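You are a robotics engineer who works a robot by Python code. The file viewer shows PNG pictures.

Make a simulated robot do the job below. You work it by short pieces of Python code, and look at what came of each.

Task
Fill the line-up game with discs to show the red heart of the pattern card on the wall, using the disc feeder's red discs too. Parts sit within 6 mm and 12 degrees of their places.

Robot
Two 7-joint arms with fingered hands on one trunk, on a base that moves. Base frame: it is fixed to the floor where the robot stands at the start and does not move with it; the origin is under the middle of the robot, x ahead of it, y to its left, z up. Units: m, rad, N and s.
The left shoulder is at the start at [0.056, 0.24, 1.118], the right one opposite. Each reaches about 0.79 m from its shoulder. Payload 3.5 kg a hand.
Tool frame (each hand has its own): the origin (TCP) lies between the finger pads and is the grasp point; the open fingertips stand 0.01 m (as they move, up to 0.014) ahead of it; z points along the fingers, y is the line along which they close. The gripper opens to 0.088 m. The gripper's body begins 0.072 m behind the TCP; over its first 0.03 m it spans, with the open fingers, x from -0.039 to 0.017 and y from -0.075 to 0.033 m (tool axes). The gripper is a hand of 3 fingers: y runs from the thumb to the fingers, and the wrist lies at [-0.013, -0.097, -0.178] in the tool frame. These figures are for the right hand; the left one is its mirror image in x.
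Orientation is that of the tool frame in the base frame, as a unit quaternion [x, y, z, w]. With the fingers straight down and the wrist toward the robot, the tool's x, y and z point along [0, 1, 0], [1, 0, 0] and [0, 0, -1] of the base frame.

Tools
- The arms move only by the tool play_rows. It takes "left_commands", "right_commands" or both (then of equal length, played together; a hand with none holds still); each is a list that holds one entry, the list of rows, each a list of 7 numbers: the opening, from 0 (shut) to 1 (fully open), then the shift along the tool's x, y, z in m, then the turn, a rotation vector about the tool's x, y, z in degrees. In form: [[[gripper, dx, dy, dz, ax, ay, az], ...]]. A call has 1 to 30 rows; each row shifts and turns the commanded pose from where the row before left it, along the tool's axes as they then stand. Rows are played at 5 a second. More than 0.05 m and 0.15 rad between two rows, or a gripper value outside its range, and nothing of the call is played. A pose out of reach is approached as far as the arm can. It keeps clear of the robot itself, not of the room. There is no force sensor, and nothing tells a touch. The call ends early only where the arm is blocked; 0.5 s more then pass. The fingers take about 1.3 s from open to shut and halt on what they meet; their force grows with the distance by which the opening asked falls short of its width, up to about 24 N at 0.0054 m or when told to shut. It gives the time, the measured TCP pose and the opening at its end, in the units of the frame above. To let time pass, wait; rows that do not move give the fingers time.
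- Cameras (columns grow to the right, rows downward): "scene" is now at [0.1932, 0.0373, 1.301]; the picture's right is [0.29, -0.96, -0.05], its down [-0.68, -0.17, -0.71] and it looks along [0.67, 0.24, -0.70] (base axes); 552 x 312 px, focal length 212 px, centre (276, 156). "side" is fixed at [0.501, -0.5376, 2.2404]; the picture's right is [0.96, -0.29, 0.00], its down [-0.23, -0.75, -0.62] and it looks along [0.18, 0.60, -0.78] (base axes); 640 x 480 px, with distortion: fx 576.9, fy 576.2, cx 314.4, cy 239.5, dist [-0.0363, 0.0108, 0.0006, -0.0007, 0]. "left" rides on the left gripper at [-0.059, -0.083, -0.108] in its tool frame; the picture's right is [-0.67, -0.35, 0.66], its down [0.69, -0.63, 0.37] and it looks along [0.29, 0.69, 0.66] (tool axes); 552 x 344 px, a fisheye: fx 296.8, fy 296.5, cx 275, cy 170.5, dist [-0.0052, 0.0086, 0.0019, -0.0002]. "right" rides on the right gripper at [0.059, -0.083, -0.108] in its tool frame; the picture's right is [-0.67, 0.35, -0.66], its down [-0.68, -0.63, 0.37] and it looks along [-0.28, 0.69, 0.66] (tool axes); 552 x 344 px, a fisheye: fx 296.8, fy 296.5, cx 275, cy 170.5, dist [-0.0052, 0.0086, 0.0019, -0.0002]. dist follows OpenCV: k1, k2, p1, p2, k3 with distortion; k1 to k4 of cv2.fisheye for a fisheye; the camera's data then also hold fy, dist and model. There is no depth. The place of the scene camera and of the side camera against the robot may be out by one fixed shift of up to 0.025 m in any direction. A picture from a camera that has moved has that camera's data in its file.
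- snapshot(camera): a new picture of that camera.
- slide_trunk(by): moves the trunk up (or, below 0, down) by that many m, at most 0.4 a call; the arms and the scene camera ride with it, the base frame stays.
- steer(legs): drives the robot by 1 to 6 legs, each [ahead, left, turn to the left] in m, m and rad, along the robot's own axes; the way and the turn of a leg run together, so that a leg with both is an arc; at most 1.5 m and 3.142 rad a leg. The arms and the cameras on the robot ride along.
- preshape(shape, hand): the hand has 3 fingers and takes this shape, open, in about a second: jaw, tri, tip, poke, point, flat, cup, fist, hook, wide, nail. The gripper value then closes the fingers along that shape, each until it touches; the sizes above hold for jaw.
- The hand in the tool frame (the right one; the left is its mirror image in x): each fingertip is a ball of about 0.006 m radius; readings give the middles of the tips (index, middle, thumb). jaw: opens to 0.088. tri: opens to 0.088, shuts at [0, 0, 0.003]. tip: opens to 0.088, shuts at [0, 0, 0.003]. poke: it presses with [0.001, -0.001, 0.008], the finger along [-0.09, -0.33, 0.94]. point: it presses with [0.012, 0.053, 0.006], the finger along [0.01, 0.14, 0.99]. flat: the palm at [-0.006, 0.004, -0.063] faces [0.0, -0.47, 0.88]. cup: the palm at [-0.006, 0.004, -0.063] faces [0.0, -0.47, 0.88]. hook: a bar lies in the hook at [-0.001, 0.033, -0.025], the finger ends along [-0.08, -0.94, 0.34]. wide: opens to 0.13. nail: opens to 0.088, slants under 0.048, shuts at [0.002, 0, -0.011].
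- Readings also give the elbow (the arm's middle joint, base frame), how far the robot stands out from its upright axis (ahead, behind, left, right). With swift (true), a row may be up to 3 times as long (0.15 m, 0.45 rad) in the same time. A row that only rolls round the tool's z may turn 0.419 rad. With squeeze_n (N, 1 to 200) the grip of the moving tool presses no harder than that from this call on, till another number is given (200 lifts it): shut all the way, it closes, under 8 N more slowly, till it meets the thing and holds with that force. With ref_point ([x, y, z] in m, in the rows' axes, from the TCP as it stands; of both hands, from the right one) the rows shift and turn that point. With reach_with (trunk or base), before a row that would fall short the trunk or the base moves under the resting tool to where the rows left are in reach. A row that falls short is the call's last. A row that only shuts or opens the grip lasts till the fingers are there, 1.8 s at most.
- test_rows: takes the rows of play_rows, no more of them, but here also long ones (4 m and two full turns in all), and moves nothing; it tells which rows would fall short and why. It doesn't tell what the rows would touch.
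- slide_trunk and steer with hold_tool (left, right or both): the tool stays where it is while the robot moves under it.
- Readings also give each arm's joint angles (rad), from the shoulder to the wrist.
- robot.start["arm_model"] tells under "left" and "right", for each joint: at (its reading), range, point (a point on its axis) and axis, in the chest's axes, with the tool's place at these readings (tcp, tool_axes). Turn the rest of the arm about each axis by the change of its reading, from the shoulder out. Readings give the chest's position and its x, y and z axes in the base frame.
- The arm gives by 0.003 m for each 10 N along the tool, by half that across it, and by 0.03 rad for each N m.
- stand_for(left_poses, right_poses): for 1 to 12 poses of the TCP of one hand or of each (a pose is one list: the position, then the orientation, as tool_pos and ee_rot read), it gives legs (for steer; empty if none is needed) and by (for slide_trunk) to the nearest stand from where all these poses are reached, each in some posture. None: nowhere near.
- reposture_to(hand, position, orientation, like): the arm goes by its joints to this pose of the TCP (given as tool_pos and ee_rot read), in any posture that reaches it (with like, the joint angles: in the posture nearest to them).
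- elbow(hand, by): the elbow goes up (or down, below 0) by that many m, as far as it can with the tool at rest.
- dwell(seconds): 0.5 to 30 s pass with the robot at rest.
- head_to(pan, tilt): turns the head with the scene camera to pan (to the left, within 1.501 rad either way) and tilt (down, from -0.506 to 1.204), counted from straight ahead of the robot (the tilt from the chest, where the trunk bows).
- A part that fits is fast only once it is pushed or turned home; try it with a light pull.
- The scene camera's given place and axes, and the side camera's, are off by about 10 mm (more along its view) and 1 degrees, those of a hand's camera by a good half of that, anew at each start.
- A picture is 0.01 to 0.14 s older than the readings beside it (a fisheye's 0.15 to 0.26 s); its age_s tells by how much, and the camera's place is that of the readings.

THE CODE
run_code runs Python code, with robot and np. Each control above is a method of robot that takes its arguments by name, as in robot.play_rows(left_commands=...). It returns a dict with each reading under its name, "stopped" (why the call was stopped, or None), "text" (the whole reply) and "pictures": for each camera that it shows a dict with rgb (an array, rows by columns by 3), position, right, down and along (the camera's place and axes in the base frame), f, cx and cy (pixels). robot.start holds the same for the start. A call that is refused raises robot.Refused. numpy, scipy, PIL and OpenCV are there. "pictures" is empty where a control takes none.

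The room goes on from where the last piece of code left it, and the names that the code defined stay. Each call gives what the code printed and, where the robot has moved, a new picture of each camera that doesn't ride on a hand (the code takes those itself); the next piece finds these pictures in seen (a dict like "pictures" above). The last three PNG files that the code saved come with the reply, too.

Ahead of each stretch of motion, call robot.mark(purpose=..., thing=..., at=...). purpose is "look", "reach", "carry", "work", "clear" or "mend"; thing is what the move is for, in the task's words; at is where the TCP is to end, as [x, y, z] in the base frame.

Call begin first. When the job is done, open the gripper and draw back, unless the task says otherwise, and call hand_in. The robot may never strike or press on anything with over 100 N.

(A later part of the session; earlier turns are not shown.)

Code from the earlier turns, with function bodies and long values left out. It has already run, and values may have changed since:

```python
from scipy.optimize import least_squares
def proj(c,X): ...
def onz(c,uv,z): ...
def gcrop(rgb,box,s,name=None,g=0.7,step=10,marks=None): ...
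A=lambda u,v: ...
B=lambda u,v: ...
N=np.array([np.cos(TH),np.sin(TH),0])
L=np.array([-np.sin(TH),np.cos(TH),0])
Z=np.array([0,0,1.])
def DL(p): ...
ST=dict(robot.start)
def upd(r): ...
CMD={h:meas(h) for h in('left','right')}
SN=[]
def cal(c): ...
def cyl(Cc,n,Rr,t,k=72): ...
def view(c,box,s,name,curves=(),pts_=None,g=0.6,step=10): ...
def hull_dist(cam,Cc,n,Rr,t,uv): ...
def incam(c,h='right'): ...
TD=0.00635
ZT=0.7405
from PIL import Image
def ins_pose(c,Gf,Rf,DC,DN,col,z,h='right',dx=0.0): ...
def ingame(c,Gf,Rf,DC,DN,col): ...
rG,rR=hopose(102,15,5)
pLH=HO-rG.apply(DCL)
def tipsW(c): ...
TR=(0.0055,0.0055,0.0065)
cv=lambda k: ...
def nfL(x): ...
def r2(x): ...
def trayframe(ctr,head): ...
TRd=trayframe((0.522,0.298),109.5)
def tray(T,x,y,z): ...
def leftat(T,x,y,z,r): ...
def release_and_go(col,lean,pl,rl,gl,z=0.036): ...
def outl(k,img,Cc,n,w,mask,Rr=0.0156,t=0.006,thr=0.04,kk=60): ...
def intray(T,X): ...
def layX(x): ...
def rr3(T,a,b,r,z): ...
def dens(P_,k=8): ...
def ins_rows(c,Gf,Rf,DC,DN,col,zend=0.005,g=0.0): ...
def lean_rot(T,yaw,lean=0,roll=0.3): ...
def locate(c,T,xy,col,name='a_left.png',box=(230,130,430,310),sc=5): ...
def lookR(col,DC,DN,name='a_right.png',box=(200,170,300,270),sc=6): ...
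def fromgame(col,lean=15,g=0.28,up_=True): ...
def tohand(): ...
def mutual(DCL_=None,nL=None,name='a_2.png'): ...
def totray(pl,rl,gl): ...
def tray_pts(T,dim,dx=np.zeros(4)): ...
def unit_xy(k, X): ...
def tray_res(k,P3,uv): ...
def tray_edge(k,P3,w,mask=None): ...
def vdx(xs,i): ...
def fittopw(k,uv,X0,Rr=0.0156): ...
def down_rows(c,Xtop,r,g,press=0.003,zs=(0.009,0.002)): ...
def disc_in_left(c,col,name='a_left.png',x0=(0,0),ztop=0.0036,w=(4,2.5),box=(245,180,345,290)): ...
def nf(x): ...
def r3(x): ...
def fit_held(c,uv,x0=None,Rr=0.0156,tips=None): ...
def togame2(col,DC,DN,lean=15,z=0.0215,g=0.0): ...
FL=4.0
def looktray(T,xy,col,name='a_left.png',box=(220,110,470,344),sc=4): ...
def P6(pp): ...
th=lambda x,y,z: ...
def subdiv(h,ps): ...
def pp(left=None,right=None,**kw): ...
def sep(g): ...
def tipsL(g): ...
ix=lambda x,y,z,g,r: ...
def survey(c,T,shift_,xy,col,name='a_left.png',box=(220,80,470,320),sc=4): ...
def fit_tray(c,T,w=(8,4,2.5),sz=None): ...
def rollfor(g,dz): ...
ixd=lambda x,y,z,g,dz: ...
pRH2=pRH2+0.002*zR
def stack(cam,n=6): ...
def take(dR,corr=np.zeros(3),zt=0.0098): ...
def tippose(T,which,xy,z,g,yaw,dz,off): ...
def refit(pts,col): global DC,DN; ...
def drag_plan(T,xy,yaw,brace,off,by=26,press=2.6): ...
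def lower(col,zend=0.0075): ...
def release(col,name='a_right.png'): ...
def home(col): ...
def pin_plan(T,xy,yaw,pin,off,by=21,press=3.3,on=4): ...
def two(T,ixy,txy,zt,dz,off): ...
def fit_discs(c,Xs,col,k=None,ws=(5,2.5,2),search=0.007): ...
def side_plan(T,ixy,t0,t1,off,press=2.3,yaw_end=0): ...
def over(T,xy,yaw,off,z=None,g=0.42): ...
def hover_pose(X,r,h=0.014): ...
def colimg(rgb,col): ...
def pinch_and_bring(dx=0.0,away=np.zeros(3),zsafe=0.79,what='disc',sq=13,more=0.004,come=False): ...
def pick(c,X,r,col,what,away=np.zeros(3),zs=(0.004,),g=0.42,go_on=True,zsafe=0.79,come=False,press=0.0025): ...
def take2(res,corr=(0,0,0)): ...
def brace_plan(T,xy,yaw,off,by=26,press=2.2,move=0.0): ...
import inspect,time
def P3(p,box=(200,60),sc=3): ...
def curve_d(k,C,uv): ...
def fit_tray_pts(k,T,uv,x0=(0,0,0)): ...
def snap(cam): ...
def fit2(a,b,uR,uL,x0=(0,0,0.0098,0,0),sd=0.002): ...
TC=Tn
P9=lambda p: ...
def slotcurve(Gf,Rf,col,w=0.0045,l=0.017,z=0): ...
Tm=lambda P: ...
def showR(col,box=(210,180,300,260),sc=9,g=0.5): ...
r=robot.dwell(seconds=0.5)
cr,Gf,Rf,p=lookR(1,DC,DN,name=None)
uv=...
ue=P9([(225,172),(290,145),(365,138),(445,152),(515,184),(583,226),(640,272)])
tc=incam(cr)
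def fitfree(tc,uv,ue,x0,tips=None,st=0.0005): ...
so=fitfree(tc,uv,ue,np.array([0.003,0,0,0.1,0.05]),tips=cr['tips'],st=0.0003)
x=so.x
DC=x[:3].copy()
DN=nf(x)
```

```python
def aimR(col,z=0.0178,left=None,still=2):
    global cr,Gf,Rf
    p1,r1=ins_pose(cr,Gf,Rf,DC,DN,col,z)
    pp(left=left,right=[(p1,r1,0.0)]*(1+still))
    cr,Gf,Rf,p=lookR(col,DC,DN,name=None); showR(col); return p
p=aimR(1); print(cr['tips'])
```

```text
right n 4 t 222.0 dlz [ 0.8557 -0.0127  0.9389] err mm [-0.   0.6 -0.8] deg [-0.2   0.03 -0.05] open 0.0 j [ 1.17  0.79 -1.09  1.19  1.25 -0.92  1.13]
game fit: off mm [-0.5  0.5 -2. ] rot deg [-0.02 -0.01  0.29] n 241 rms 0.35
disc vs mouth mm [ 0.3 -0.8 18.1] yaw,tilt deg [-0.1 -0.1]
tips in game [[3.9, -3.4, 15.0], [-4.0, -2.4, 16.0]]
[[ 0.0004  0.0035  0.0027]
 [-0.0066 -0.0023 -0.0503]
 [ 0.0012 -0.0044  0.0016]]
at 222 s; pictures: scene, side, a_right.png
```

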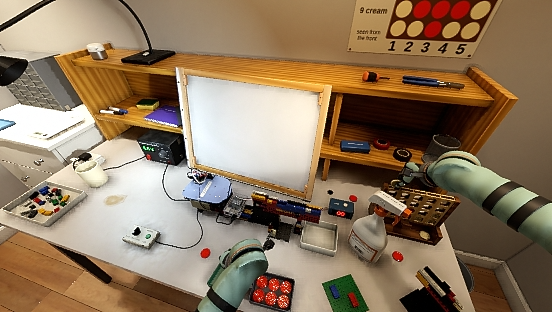

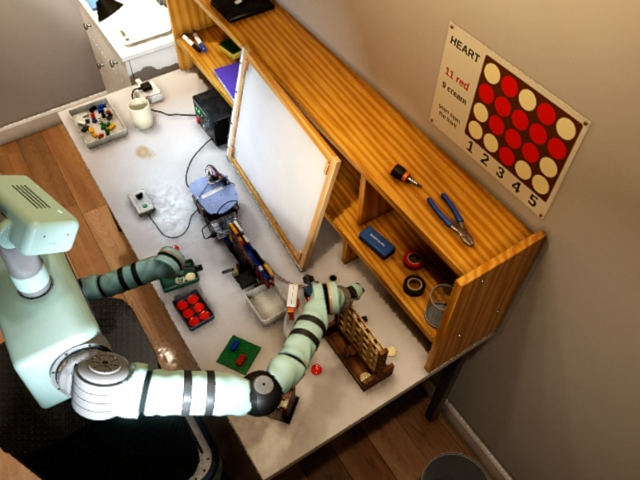

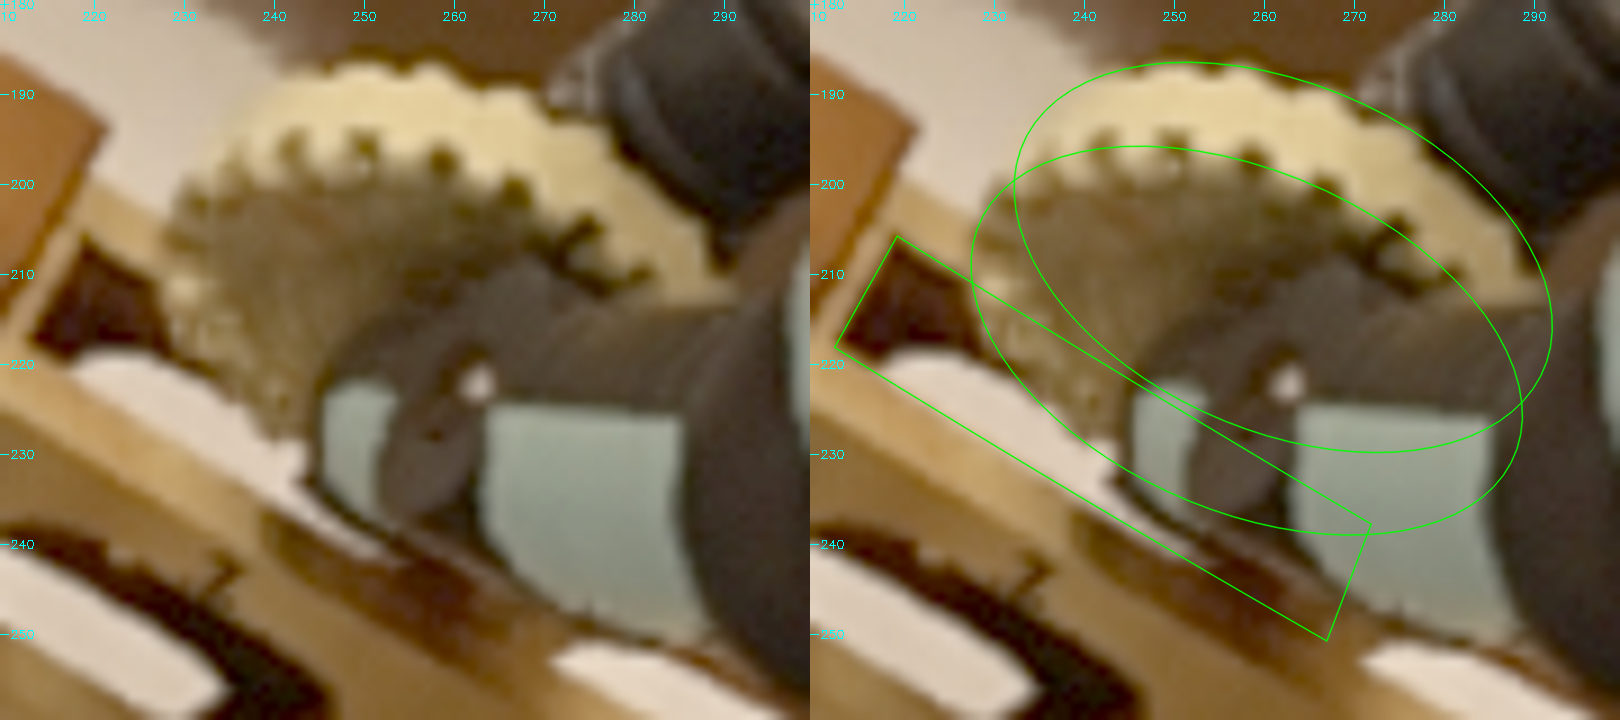

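```python
def lower2(col,zend,still=1):
    global cr,Gf,Rf
    p,n=ingame(cr,Gf,Rf,DC,DN,col); p0,r0=CMD['right']; q=p0-Rf.apply([p[0],p[1],0]); d=p[2]-zend
    pp(right=[(q-a*d*Z,r0,0.0) for a in(0.15,0.55,1)+(1,)*still])
    cr,Gf,Rf,p=lookR(col,DC,DN,name=None); showR(col); print(cr['tips'][[0,2]].tolist()); return p
robot.mark(purpose='carry',thing='cream disc into column 1',at=[float(a) for a in CMD['right'][0]-0.007*Z])
p=lower2(1,0.011)
```

```text
disc vs mouth mm [ 0.3 -0.8 18.1] yaw,tilt deg [-0.1 -0.1]
right n 4 t 222.9 dlz [ 0.8547 -0.0107  0.9335] err mm [-0.7  1.8  0.9] deg [-0.23  0.2   0.02] open 0.0 j [ 1.16  0.78 -1.09  1.18  1.24 -0.91  1.13]
game fit: off mm [-1.5  1.2 -2.1] rot deg [ 0.04 -0.   -0.04] n 236 rms 0.33
disc vs mouth mm [-0.2  0.6 12.8] yaw,tilt deg [ 0.1 -0. ]
tips in game [[3.4, -2.0, 9.7], [-4.5, -1.1, 10.7]]
[[0.0004, 0.0035, 0.0027], [0.0012, -0.0044, 0.0016]]
at 223 s; pictures: scene, side, a_right.png
```

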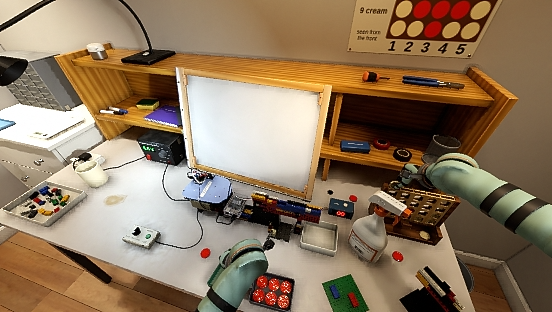

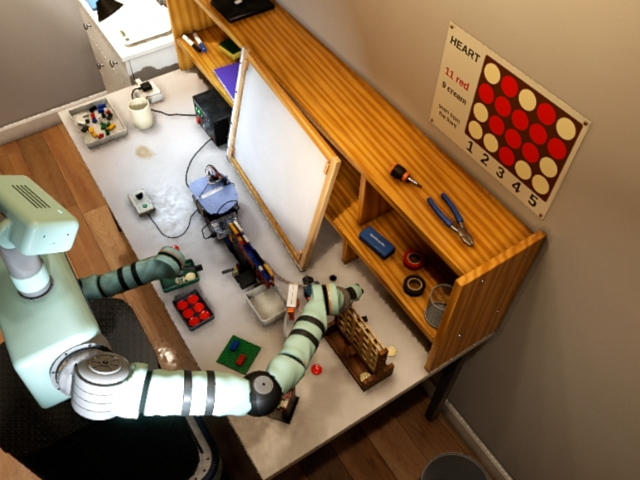

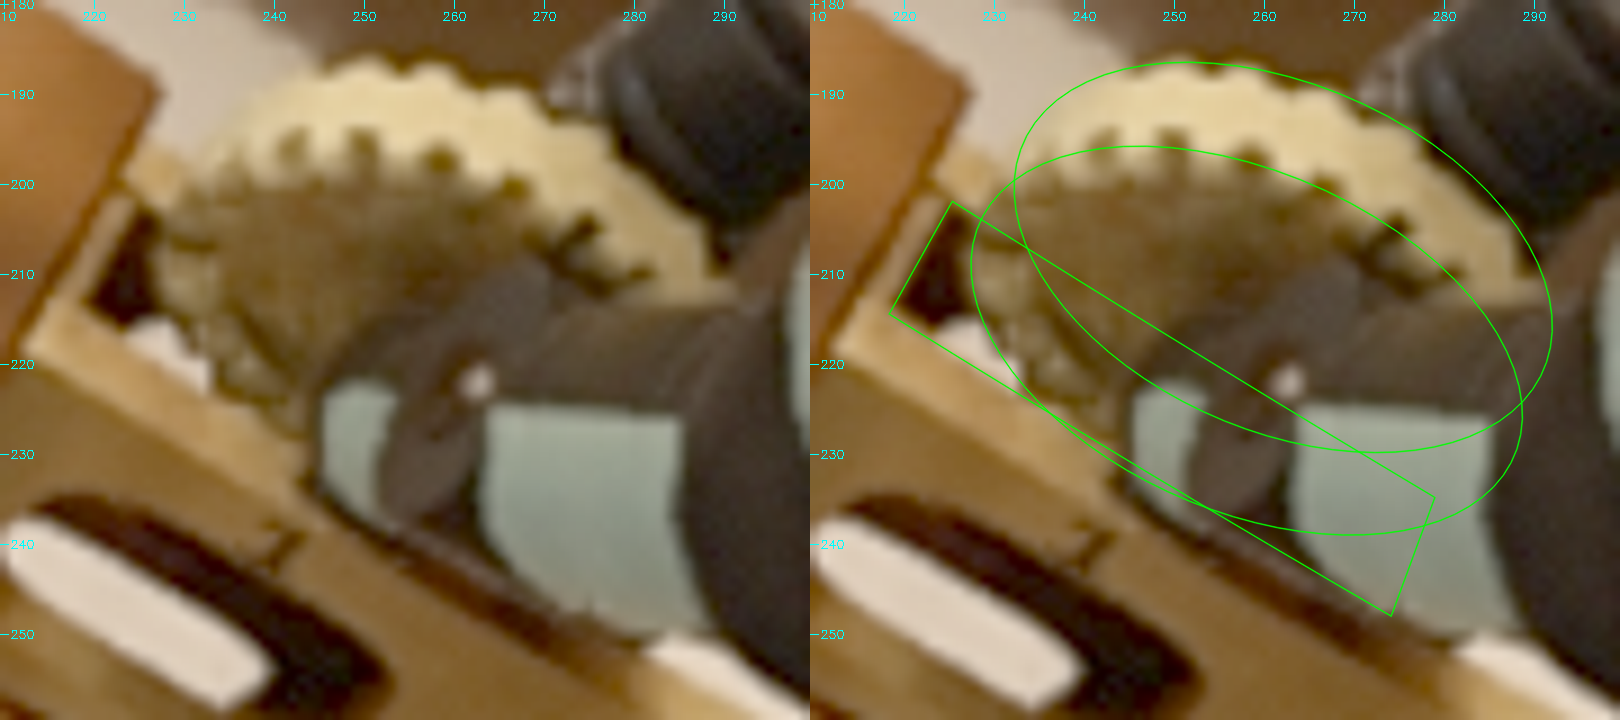

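```python
p0,r0=CMD['right']; pp(right=[(p0-0.0023*Z-0.0004*L,r0,0.0)])
c=release(1)
```

```text
right n 1 t 223.5 dlz [ 0.8553 -0.0135  0.9332] err mm [-0.2 -0.7  2.9] deg [-0.32  0.28  0.01] open 0.0 j [ 1.16  0.78 -1.09  1.18  1.25 -0.91  1.12]
game fit: off mm [-1.5 -0.1 -0.7] rot deg [ 0.04 -0.01 -0.02] n 228 rms 0.35
at 225 s; pictures: scene, side, a_right.png
```

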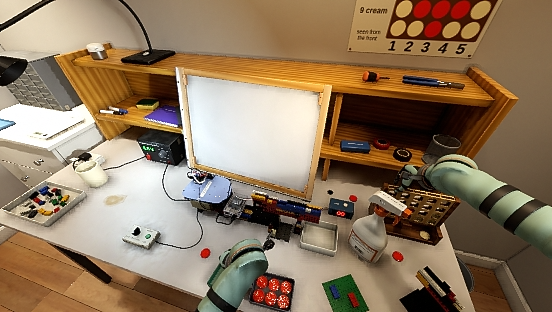

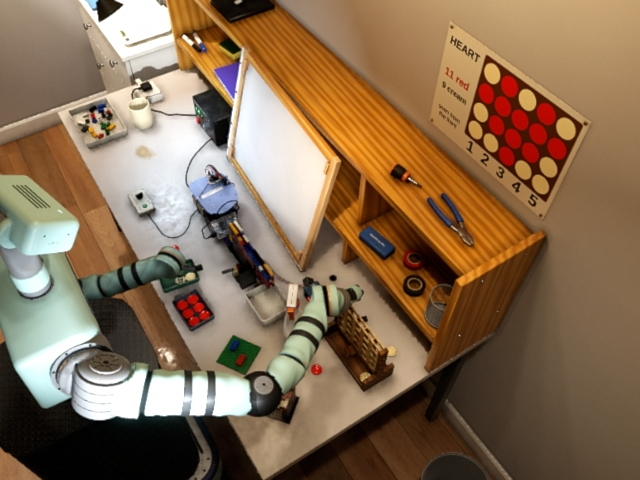

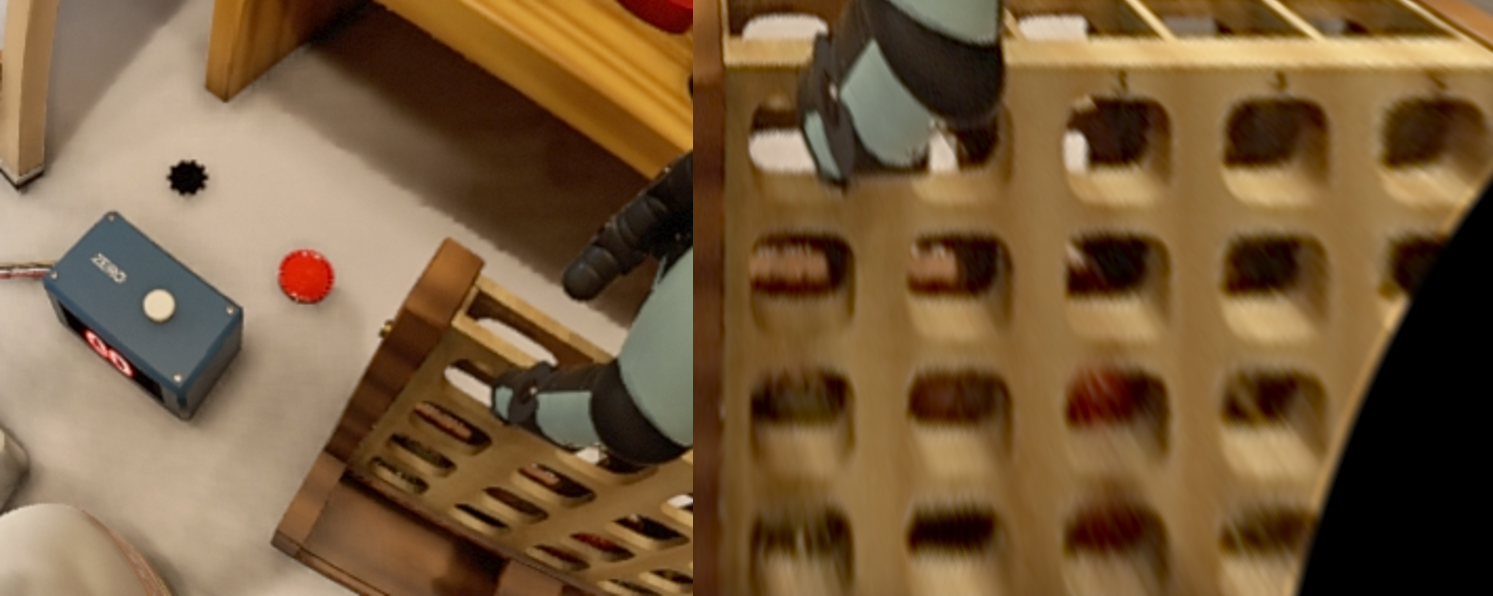

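```python
cl_=snap('left'); off=CMD['left'][0]-cl_['tp']; print(off*1000)
Tn,Xs=survey(cl_,TC,(0,0),[(2.7,-18.4),(34.7,-17.9)],'cream',name=None)
TC=Tn; st,rowsL,endL=brace_plan(TC,(2.7,-18.4),84,off); print((st[0]-CMD['left'][0])*1000)
hr=home(1)
robot.mark(purpose='work',thing='cream disc, drawn clear of the tray wall',at=[float(a) for a in rowsL[-1][0]])
pp(left=[st]*2+rowsL,right=hr+hr[-1:],squeeze_n=10)
cl_=snap('left')
Tn,Xs=survey(cl_,TC,(0,0),[tuple(endL),(34.7,-18)],'cream',box=(190,110,440,350))
```

```text
[ 1.1435 -1.6521  1.1214]
tray moved [[-0.9, -1.1, 0.0]] -0.1 91
discs [[0.9, -16.5], [34.7, -18.5]] [23, 46] index, thumb [[5.8, -12.2, 25.2], [2.9, -31.0, 27.2]] tray at [0.5329 0.4357 0.7403] 6.8
[-1.3769 -0.5295  1.0607]
left n 19 t 229.3 dlz [0.54   0.4375 0.7668] err mm [1.4 1.9 0.1] deg [-0.3   0.    0.04] open 0.0382 j [ 0.03  0.13 -0.34  1.87  0.28 -2.29  2.37]
right n 19 t 229.3 dlz [0.5836 0.1823 0.8591] err mm [-1.5  0.4 -1. ] deg [ 0.16 -0.12  0.12] open 0.0241 j [ 0.64  0.77 -1.11  1.86  1.25 -0.66  2.66]
tray moved [[0.7, 2.0, 0.0]] 0.1 61
discs [[4.6, 8.5], [34.5, -18.6]] [38, 55] index, thumb [[8.6, 25.4, 23.6], [3.3, -24.6, 25.0]] tray at [0.5339 0.4376 0.7403] 7.0
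at 229 s; pictures: scene, side, a_left.png
```

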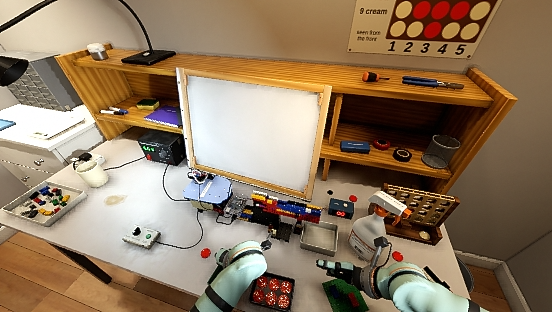

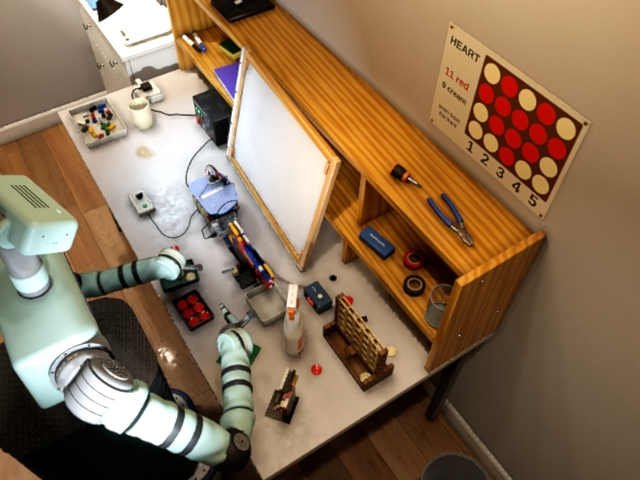

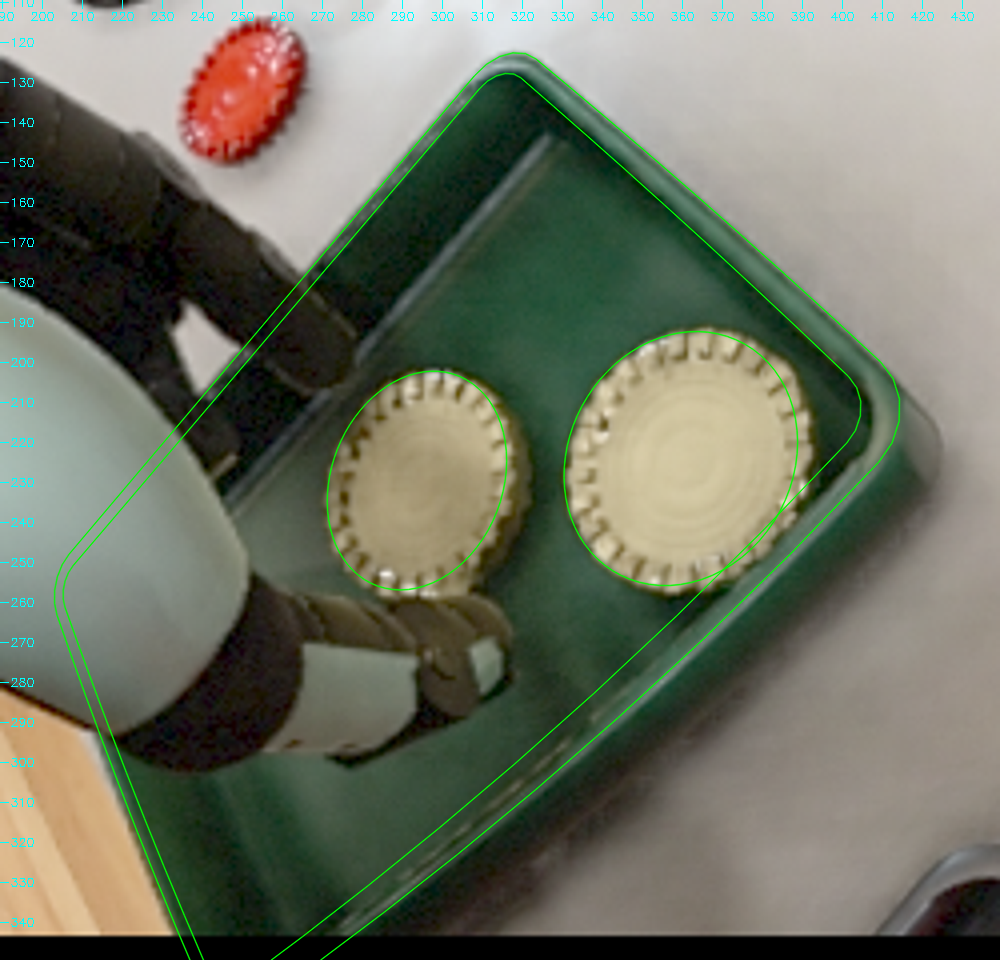

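```python
TC=Tn
X=Xs[0]+0.0003*TC[1]; r=lean_rot(TC,52,0)
p0,r0=CMD['left']; pl=down_rows(cl_,X+Z*TD/2,r,0.42,zs=(0.0095,)); print(intray(TC,[pl[0][0]+r.apply(tipsL(0.42)[i]) for i in(0,1)]),(pl[0][0]-p0)*1000)
res=pick(cl_,X,r,'cream','cream disc',zs=(0.0105,0.003))
```

```text
[[ 19.1  25.8  19.7]
 [-12.  -13.1  20.6]] [-2.1835  7.5763 -2.9291]
left n 7 t 231.2 dlz [0.5404 0.4449 0.7523] err mm [ 2.   1.3 -0.1] deg [-0.27  0.11  0.17] open 0.0382 j [ 0.02  0.54 -0.58  1.98  0.37 -1.87  2.04]
disc in left tool [0.6 1.8] 24 tips [[0.4, 23.9, 2.4], [0.0, -25.6, 1.5]]
blocked mm 1.1
left n 13 t 235.2 dlz [0.5868 0.1928 0.8656] err mm [ 4.1  1.6 -1.2] deg [0.05 0.2  0.15] open 0.0002 j [ 0.44  0.35 -1.01  2.05  0.24 -1.76  1.72]
at the pinch: opening 0.0297 held up mm 6.7
disc in right tool [ 3.5  0.5 10.2] left open 0.0002 left tips [[-0.001, 0.0034, 0.0021], [-0.0008, -0.0068, 0.003]]
at 235 s; pictures: scene, side, a_left.png, a_2.png
```

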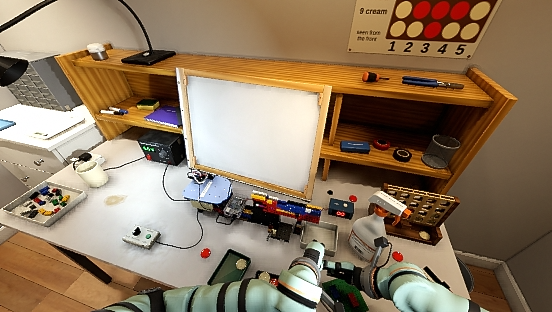

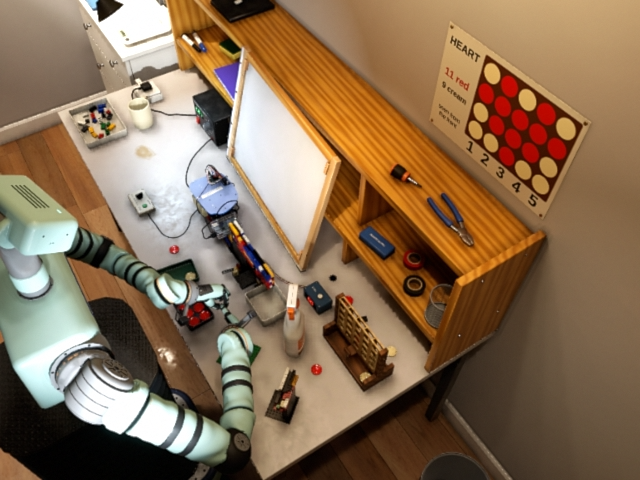

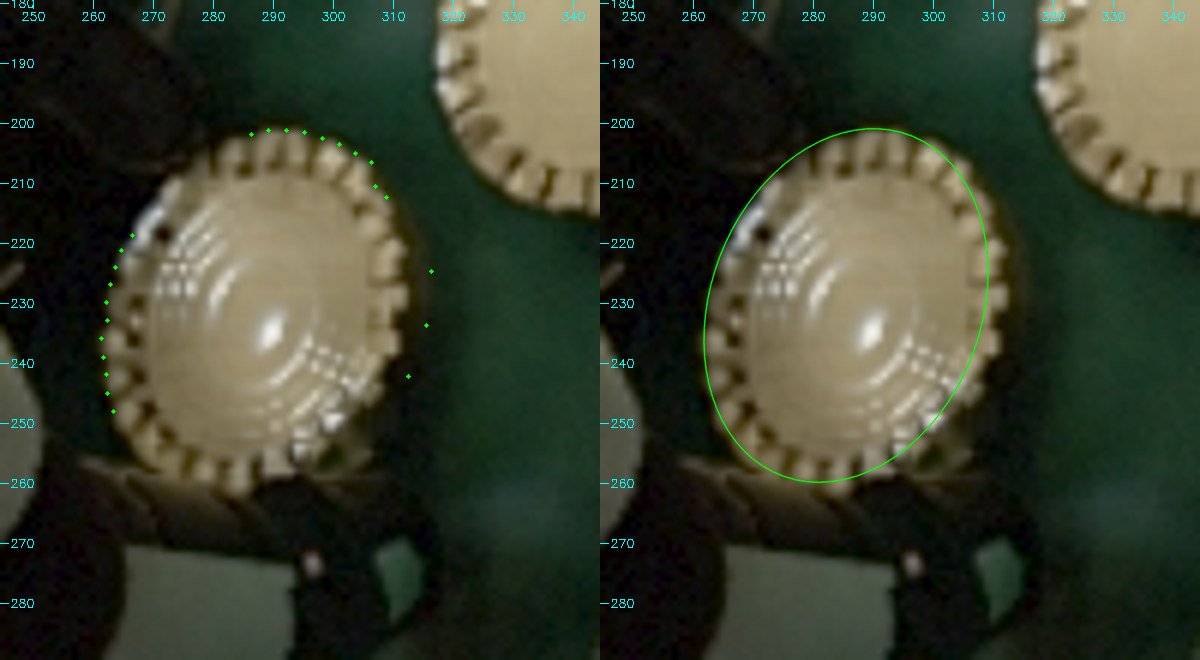

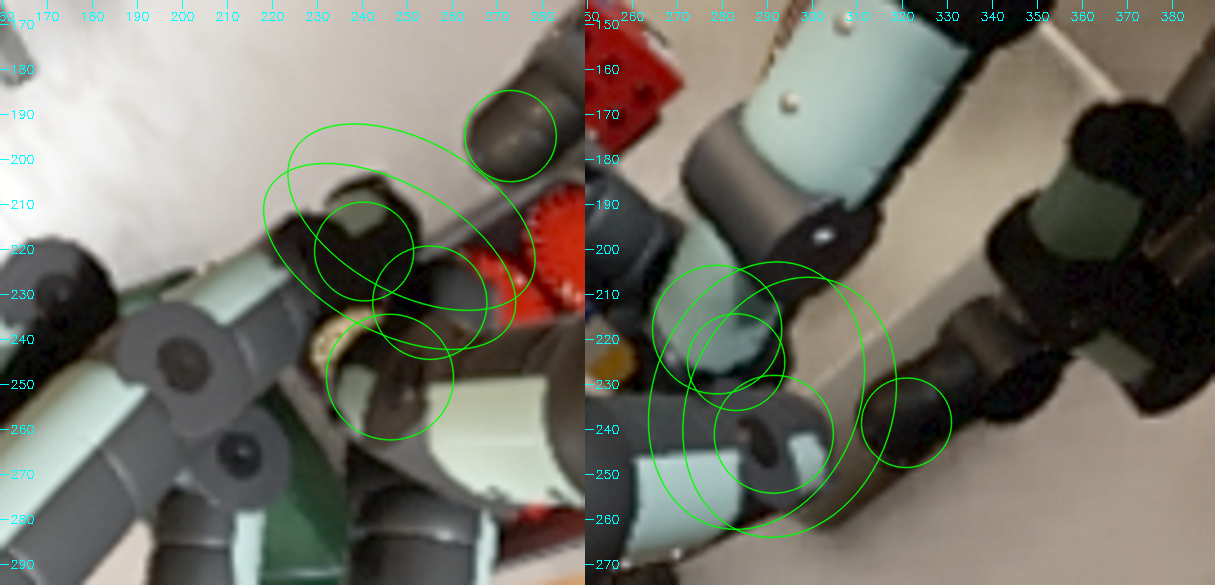

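```python
for c in SN:
    if 'tips' in c:
        T_=tipsW(c)[[0,2]]; d=np.linalg.norm(T_[0]-T_[1])
        if 0.03<d<0.047 or c['tips'][0][2]<-0.002: print(c['id'],c['cam'],'dist',round(d*1000,1),'z above table',((T_[:,2]-ZT)*1000).round(1),'tool',(c['tips'][[0,2]]*1000).round(1).tolist(),DL(c['tp']).round(3))
a,b=res[0],res[1]
Image.fromarray(np.hstack([gcrop(a['rgb'],(150,150,350,344),4,None,g=0.6),gcrop(seen['scene']['rgb'],(200,235,310,312),776/77,None)[:776]])).save('a_2.png')
```

```text
4 left dist 60.2 z above table [223. 224.] tool [[0.0, 30.0, -9.9], [0.2, -30.2, -10.9]] [0.64  0.448 0.954]
5 left dist 60.2 z above table [209.8 210.6] tool [[0.0, 30.0, -9.9], [0.2, -30.2, -10.9]] [0.705 0.319 0.94 ]
7 right dist 38.5 z above table [206.7 206. ] tool [[4.9, 18.7, 2.3], [1.1, -19.6, 2.9]] [ 0.591 -0.108  0.95 ]
9 right dist 34.7 z above table [148.1 147.9] tool [[4.9, 16.8, 2.8], [0.2, -17.6, 3.0]] [ 0.605 -0.099  0.891]
10 right dist 34.7 z above table [148.1 147.9] tool [[4.9, 16.8, 2.8], [0.2, -17.6, 3.0]] [ 0.605 -0.099  0.891]
11 right dist 34.7 z above table [149.4 149.2] tool [[4.9, 16.8, 2.8], [0.2, -17.6, 3.0]] [ 0.605 -0.1    0.893]
22 right dist 30.6 z above table [149.3 150.3] tool [[1.1, 14.4, 2.7], [0.3, -16.2, 1.7]] [ 0.58  -0.125  0.892]
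34 right dist 30.3 z above table [190.6 189.5] tool [[0.0, 14.6, 3.1], [0.5, -15.7, 2.3]] [ 0.854 -0.084  0.933]
39 right dist 43.7 z above table [6.6 7.3] tool [[-0.9, 20.7, 3.0], [0.2, -23.0, 2.3]] [ 0.722 -0.19   0.75 ]
41 right dist 55.4 z above table [32.1 33.6] tool [[-0.9, 27.6, -10.0], [0.3, -27.8, -11.5]] [ 0.723 -0.188  0.763]
42 right dist 55.4 z above table [6.4 7.9] tool [[-0.9, 27.6, -10.0], [0.3, -27.8, -11.5]] [ 0.713 -0.202  0.737]
43 right dist 38.4 z above table [7.5 8.9] tool [[1.6, 17.9, -9.9], [1.1, -20.5, -11.3]] [ 0.712 -0.201  0.738]
44 right dist 38.4 z above table [55.8 57.2] tool [[1.6, 17.9, -9.9], [1.1, -20.5, -11.3]] [ 0.713 -0.202  0.786]
45 right dist 38.4 z above table [55.9 57.3] tool [[1.6, 17.9, -9.9], [1.1, -20.5, -11.3]] [ 0.713 -0.202  0.786]
47 right dist 38.4 z above table [55.9 57.3] tool [[1.6, 17.9, -9.9], [1.1, -20.5, -11.3]] [ 0.713 -0.202  0.786]
49 right dist 38.8 z above table [207.3 206.7] tool [[1.6, 17.9, -9.9], [2.5, -20.9, -11.0]] [ 0.859 -0.156  0.947]
50 right dist 11.6 z above table [193.8 195.3] tool [[3.1, 2.9, -10.6], [1.8, -8.6, -11.5]] [ 0.858 -0.153  0.935]
51 right dist 11.6 z above table [193.8 195.3] tool [[3.1, 2.9, -10.6], [1.8, -8.6, -11.5]] [ 0.858 -0.153  0.935]
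54 left dist 60.2 z above table [271.1 271.9] tool [[0.0, 30.0, -9.9], [0.2, -30.2, -10.9]] [0.455 0.727 1.002]
59 left dist 44.6 z above table [6.9 7.3] tool [[0.5, 22.8, 3.7], [1.0, -21.8, 2.9]] [0.611 0.193 0.751]
60 left dist 40.6 z above table [19.4 18.9] tool [[0.1, 20.1, 3.0], [-0.2, -20.5, 3.5]] [0.613 0.195 0.763]
61 left dist 40.6 z above table [19.4 18.9] tool [[0.1, 20.1, 3.0], [-0.2, -20.5, 3.5]] [0.613 0.195 0.763]
63 right dist 36.9 z above table [104.6 139.9] tool [[0.6, 17.7, 3.7], [-0.2, -19.2, 3.4]] [0.582 0.141 0.862]
64 left dist 40.6 z above table [127.  116.1] tool [[0.1, 20.1, 3.0], [-0.2, -20.5, 3.5]] [0.584 0.194 0.865]
66 left dist 40.6 z above table [127.1 116.2] tool [[0.1, 20.1, 3.0], [-0.2, -20.5, 3.5]] [0.585 0.194 0.865]
70 left dist 46.5 z above table [17.7 18.1] tool [[-0.3, 23.3, 3.6], [1.3, -23.2, 3.5]] [0.549 0.451 0.762]
72 left dist 44.8 z above table [10.4 11.4] tool [[0.5, 21.8, 2.7], [0.4, -23.0, 1.7]] [0.549 0.449 0.754]
74 left dist 40.6 z above table [10.1 12. ] tool [[-0.9, 20.4, 3.1], [0.9, -20.1, 1.4]] [0.549 0.449 0.754]
75 right dist 37.1 z above table [191.4 189.5] tool [[0.3, 18.1, 3.0], [0.1, -18.9, 1.0]] [ 0.857 -0.158  0.933]
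76 left dist 40.0 z above table [41.3 40.8] tool [[-1.0, 20.4, 2.6], [0.1, -19.6, 3.4]] [0.551 0.448 0.785]
81 right dist 36.7 z above table [104.1 139.5] tool [[0.0, 17.5, 4.0], [-0.2, -19.1, 1.7]] [0.582 0.145 0.862]
87 left dist 39.8 z above table [17.5 17.5] tool [[0.1, 20.1, 3.4], [0.4, -19.7, 3.6]] [0.557 0.409 0.762]
88 right dist 36.7 z above table [103.5 138.9] tool [[0.0, 17.5, 4.0], [-0.2, -19.1, 1.7]] [0.585 0.179 0.861]
89 left dist 40.9 z above table [127.2 117.9] tool [[0.4, 19.8, 4.3], [0.3, -21.1, 3.0]] [0.585 0.192 0.867]
100 left dist 43.1 z above table [10.8 11.8] tool [[0.0, 19.1, 3.0], [-0.6, -24.0, 2.0]] [0.525 0.454 0.754]
101 left dist 40.1 z above table [12.1 11.6] tool [[-1.4, 18.0, 1.6], [-0.3, -22.1, 2.1]] [0.525 0.454 0.754]
102 right dist 36.4 z above table [102.1 137.4] tool [[-0.7, 17.4, 3.3], [0.0, -18.9, 1.3]] [0.583 0.18  0.86 ]
103 left dist 40.3 z above table [126.8 116. ] tool [[-0.1, 18.5, 2.8], [-0.2, -21.8, 3.2]] [0.582 0.193 0.865]
110 right dist 30.9 z above table [193.5 195.6] tool [[0.2, 14.8, 4.6], [0.0, -16.0, 1.7]] [ 0.858 -0.122  0.938]
112 left dist 42.5 z above table [18.1 12.5] tool [[0.2, 21.2, 3.6], [-0.4, -21.3, 1.8]] [0.557 0.449 0.758]
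117 left dist 39.3 z above table [9.6 9.8] tool [[-0.8, 18.6, 2.7], [-0.1, -20.7, 2.7]] [0.558 0.453 0.753]
118 right dist 37.6 z above table [100.4 136.5] tool [[0.8, 18.8, 4.5], [-0.1, -18.7, 2.2]] [0.585 0.181 0.859]
122 left dist 45.4 z above table [5.4 7.1] tool [[1.5, 22.7, 4.0], [1.3, -22.7, 2.5]] [0.625 0.231 0.75 ]
123 right dist 37.6 z above table [101.5 137.6] tool [[0.8, 18.8, 4.5], [-0.1, -18.7, 2.2]] [0.586 0.183 0.86 ]
124 left dist 40.5 z above table [128.1 118.8] tool [[1.1, 20.8, 4.2], [0.6, -19.7, 3.0]] [0.584 0.195 0.867]
131 right dist 30.2 z above table [193.5 193.4] tool [[-0.7, 14.6, 4.4], [-0.1, -15.6, 3.1]] [ 0.858 -0.16   0.938]
135 left dist 43.9 z above table [ 9.9 10.5] tool [[1.1, 22.8, 4.1], [0.2, -21.1, 3.3]] [0.511 0.444 0.754]
136 right dist 37.2 z above table [101.9 137.9] tool [[0.1, 18.1, 4.1], [0.6, -19.1, 3.0]] [0.585 0.183 0.86 ]
137 left dist 35.2 z above table [124.9 116.3] tool [[0.2, 16.5, 2.9], [0.5, -18.7, 2.5]] [0.586 0.192 0.864]
151 right dist 33.2 z above table [186.7 186.6] tool [[-0.7, 17.1, 2.9], [0.1, -16.1, 1.9]] [ 0.855 -0.012  0.93 ]
155 left dist 39.8 z above table [10.7 11.6] tool [[0.9, 20.8, 3.3], [-0.6, -19.0, 2.2]] [0.542 0.445 0.754]
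156 right dist 37.8 z above table [100.4 137. ] tool [[0.0, 19.0, 4.1], [0.5, -18.7, 1.9]] [0.584 0.182 0.86 ]
at 235 s; pictures: a_2.png
```

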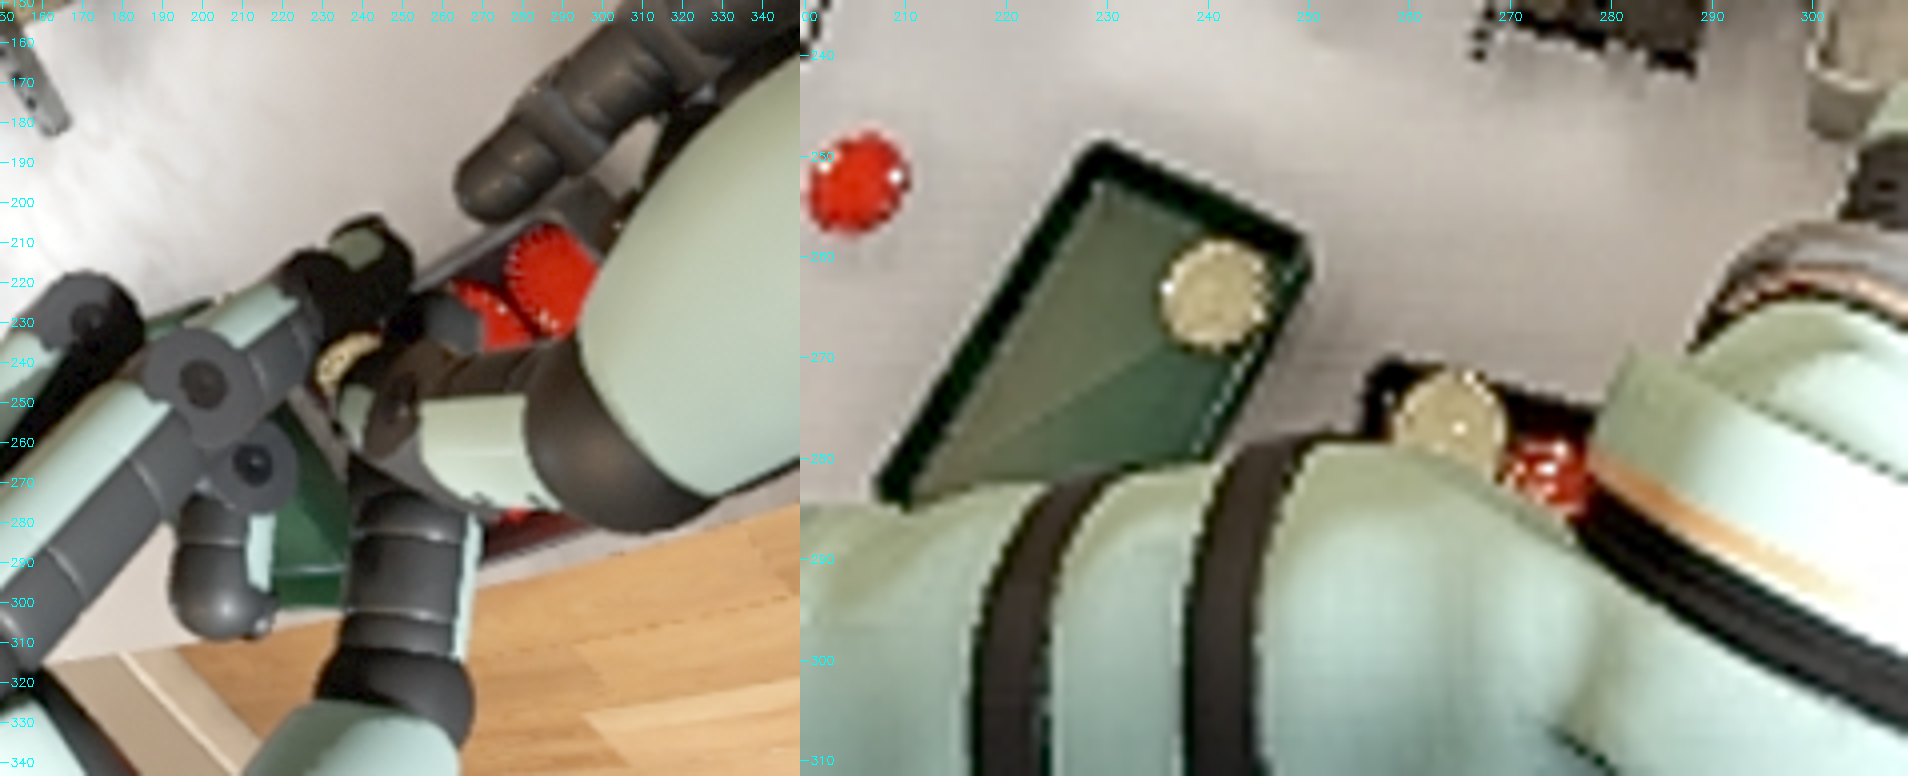

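```python
ims=[gcrop(SN[i]['rgb'],(190,140,350,300),4,None,g=0.6) for i in(41,42,43,44,49,50)]
Image.fromarray(np.vstack([np.hstack(ims[:3]),np.hstack(ims[3:])])).save('a_2.png')
ims=[gcrop(SN[i]['rgb'],(280,280,380,400),5,None) for i in(48,)]
print([ (c['id'],c['cam']) for c in SN[38:56]])
```

```text
[(38, 'right'), (39, 'right'), (40, 'right'), (41, 'right'), (42, 'right'), (43, 'right'), (44, 'right'), (45, 'right'), (46, 'scene'), (47, 'right'), (48, 'side'), (49, 'right'), (50, 'right'), (51, 'right'), (52, 'side'), (53, 'scene'), (54, 'left'), (55, 'left')]
at 235 s; pictures: a_2.png
```

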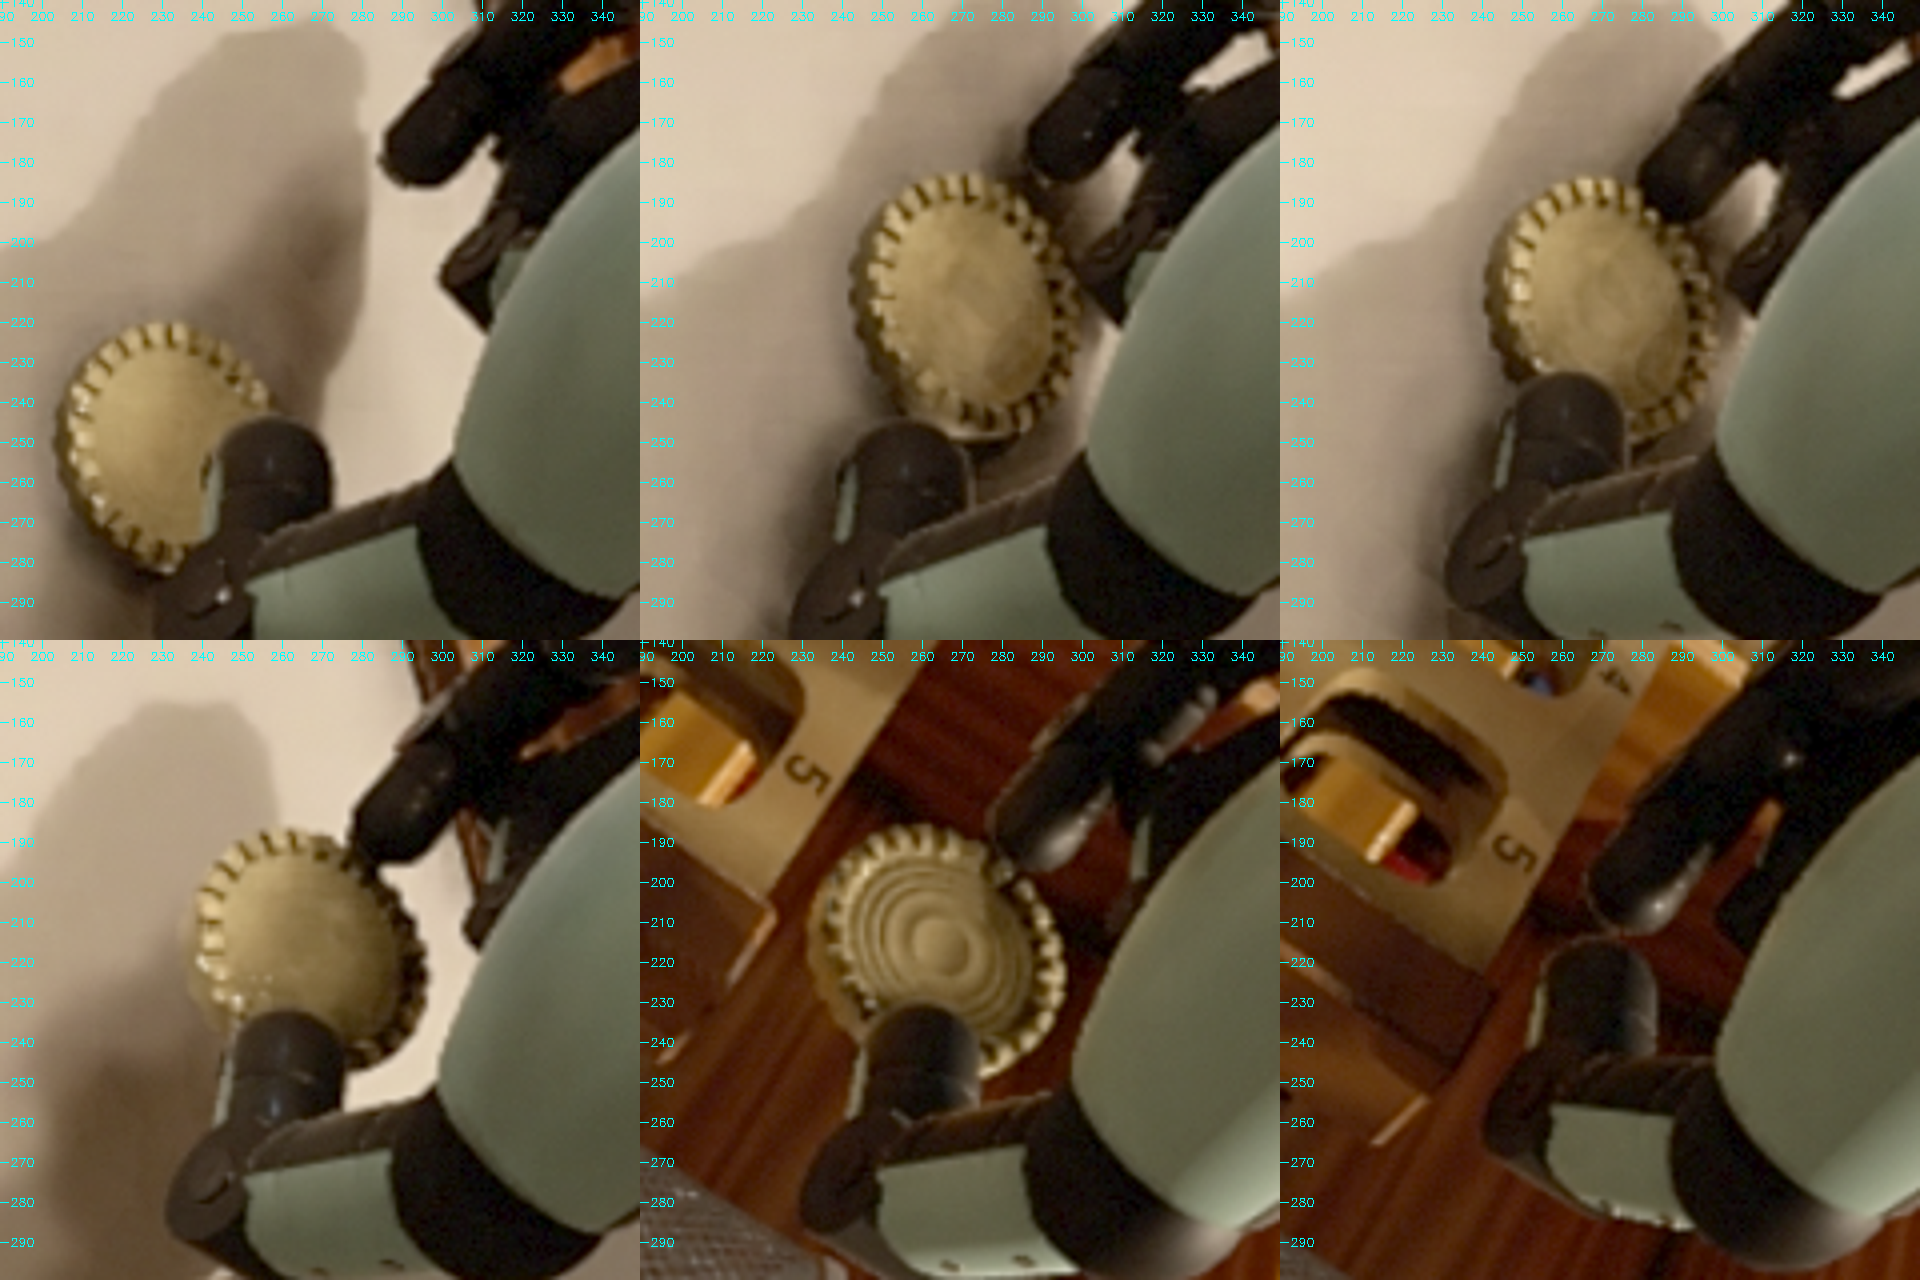

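```python
print(SN[44]['tips'],SN[41]['tips'],SN[4]['tips'],TR)
s=snap('scene'); ks=cal(s); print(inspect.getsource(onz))
for h in(16,20,24): 
    X=onz(ks,np.array([[264.0,276.3]]),ZT+h*1e-3); print(h,DL(X[0]).round(4),intray(TRd,X))
print(DL(TRd[0]),np.degrees(np.arctan2(TRd[1][1],TRd[1][0])),np.degrees(np.arctan2(N[1],N[0])))
cv=[dens(rr3(TRd,55.6,38.2,5,21)),dens(rr3(TRd,59,41.9,7.5,20))]+[cyl(tray(TRd,x,y,FL+3.1),Z,0.0156,TD)[0] for x in(-35.75,0,35.75) for y in(-17.9,17.9)]
A=view(cal(res[0]),(190,170,330,310),6,None,curves=cv,g=0.6); B=view(ks,(240,260,300,312),840/52,None,curves=cv)
Image.fromarray(np.hstack([A[:838],B[:838]])).save('a_2.png')
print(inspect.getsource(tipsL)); print(DL(pLH),rG.as_matrix().round(2),rR.as_matrix().round(2),DL(pRH2))
```

```text
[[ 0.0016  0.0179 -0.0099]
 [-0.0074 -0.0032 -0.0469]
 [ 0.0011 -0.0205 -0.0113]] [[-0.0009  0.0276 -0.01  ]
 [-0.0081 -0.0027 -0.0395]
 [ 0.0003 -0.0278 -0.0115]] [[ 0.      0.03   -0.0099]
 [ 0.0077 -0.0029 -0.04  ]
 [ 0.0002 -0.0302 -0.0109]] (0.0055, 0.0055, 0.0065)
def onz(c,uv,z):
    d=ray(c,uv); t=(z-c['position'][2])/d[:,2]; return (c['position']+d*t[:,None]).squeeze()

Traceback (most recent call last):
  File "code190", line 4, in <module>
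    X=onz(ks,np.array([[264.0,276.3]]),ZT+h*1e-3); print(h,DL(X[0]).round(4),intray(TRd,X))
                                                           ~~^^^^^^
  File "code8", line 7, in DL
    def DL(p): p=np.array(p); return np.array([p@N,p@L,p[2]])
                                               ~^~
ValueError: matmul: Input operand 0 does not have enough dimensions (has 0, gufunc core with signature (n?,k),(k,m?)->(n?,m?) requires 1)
at 235 s; pictures: none, as the robot has not moved
```

```python
for h in(16,20,24): 
    X=onz(ks,np.array([[264.0,276.3]]),ZT+h*1e-3); print(h,DL(X).round(4),intray(TRd,X))
print(DL(TRd[0]),np.degrees(np.arctan2(TRd[1][1],TRd[1][0])),np.degrees(np.arctan2(N[1],N[0])))
cv=[dens(rr3(TRd,55.6,38.2,5,21)),dens(rr3(TRd,59,41.9,7.5,20))]+[cyl(tray(TRd,x,y,FL+3.1),Z,0.0156,TD)[0] for x in(-35.75,0,35.75) for y in(-17.9,17.9)]
A=view(cal(res[0]),(190,170,330,310),6,None,curves=cv,g=0.6); B=view(ks,(240,260,300,312),840/52,None,curves=cv)
Image.fromarray(np.hstack([A[:838],B[:838]])).save('a_2.png')
print(DL(pLH),rG.as_matrix().round(2),rR.as_matrix().round(2),DL(pRH2))
```

```text
16 [0.5471 0.3303 0.7565] [[ 30.4 -27.5  16. ]]
20 [0.5457 0.3296 0.7605] [[ 29.8 -26.1  20. ]]
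24 [0.5444 0.3289 0.7645] [[ 29.2 -24.6  24. ]]
[0.522  0.298  0.7405] 109.50000000000001 15.200000000000003
[0.5827 0.1912 0.8668] [[-0.21  0.94  0.27]
 [ 0.97  0.22 -0.03]
 [-0.09  0.26 -0.96]] [[ 0.94  0.27 -0.21]
 [ 0.22 -0.03  0.97]
 [ 0.26 -0.96 -0.09]] [0.5851 0.1819 0.8601]
at 235 s; pictures: a_2.png
```

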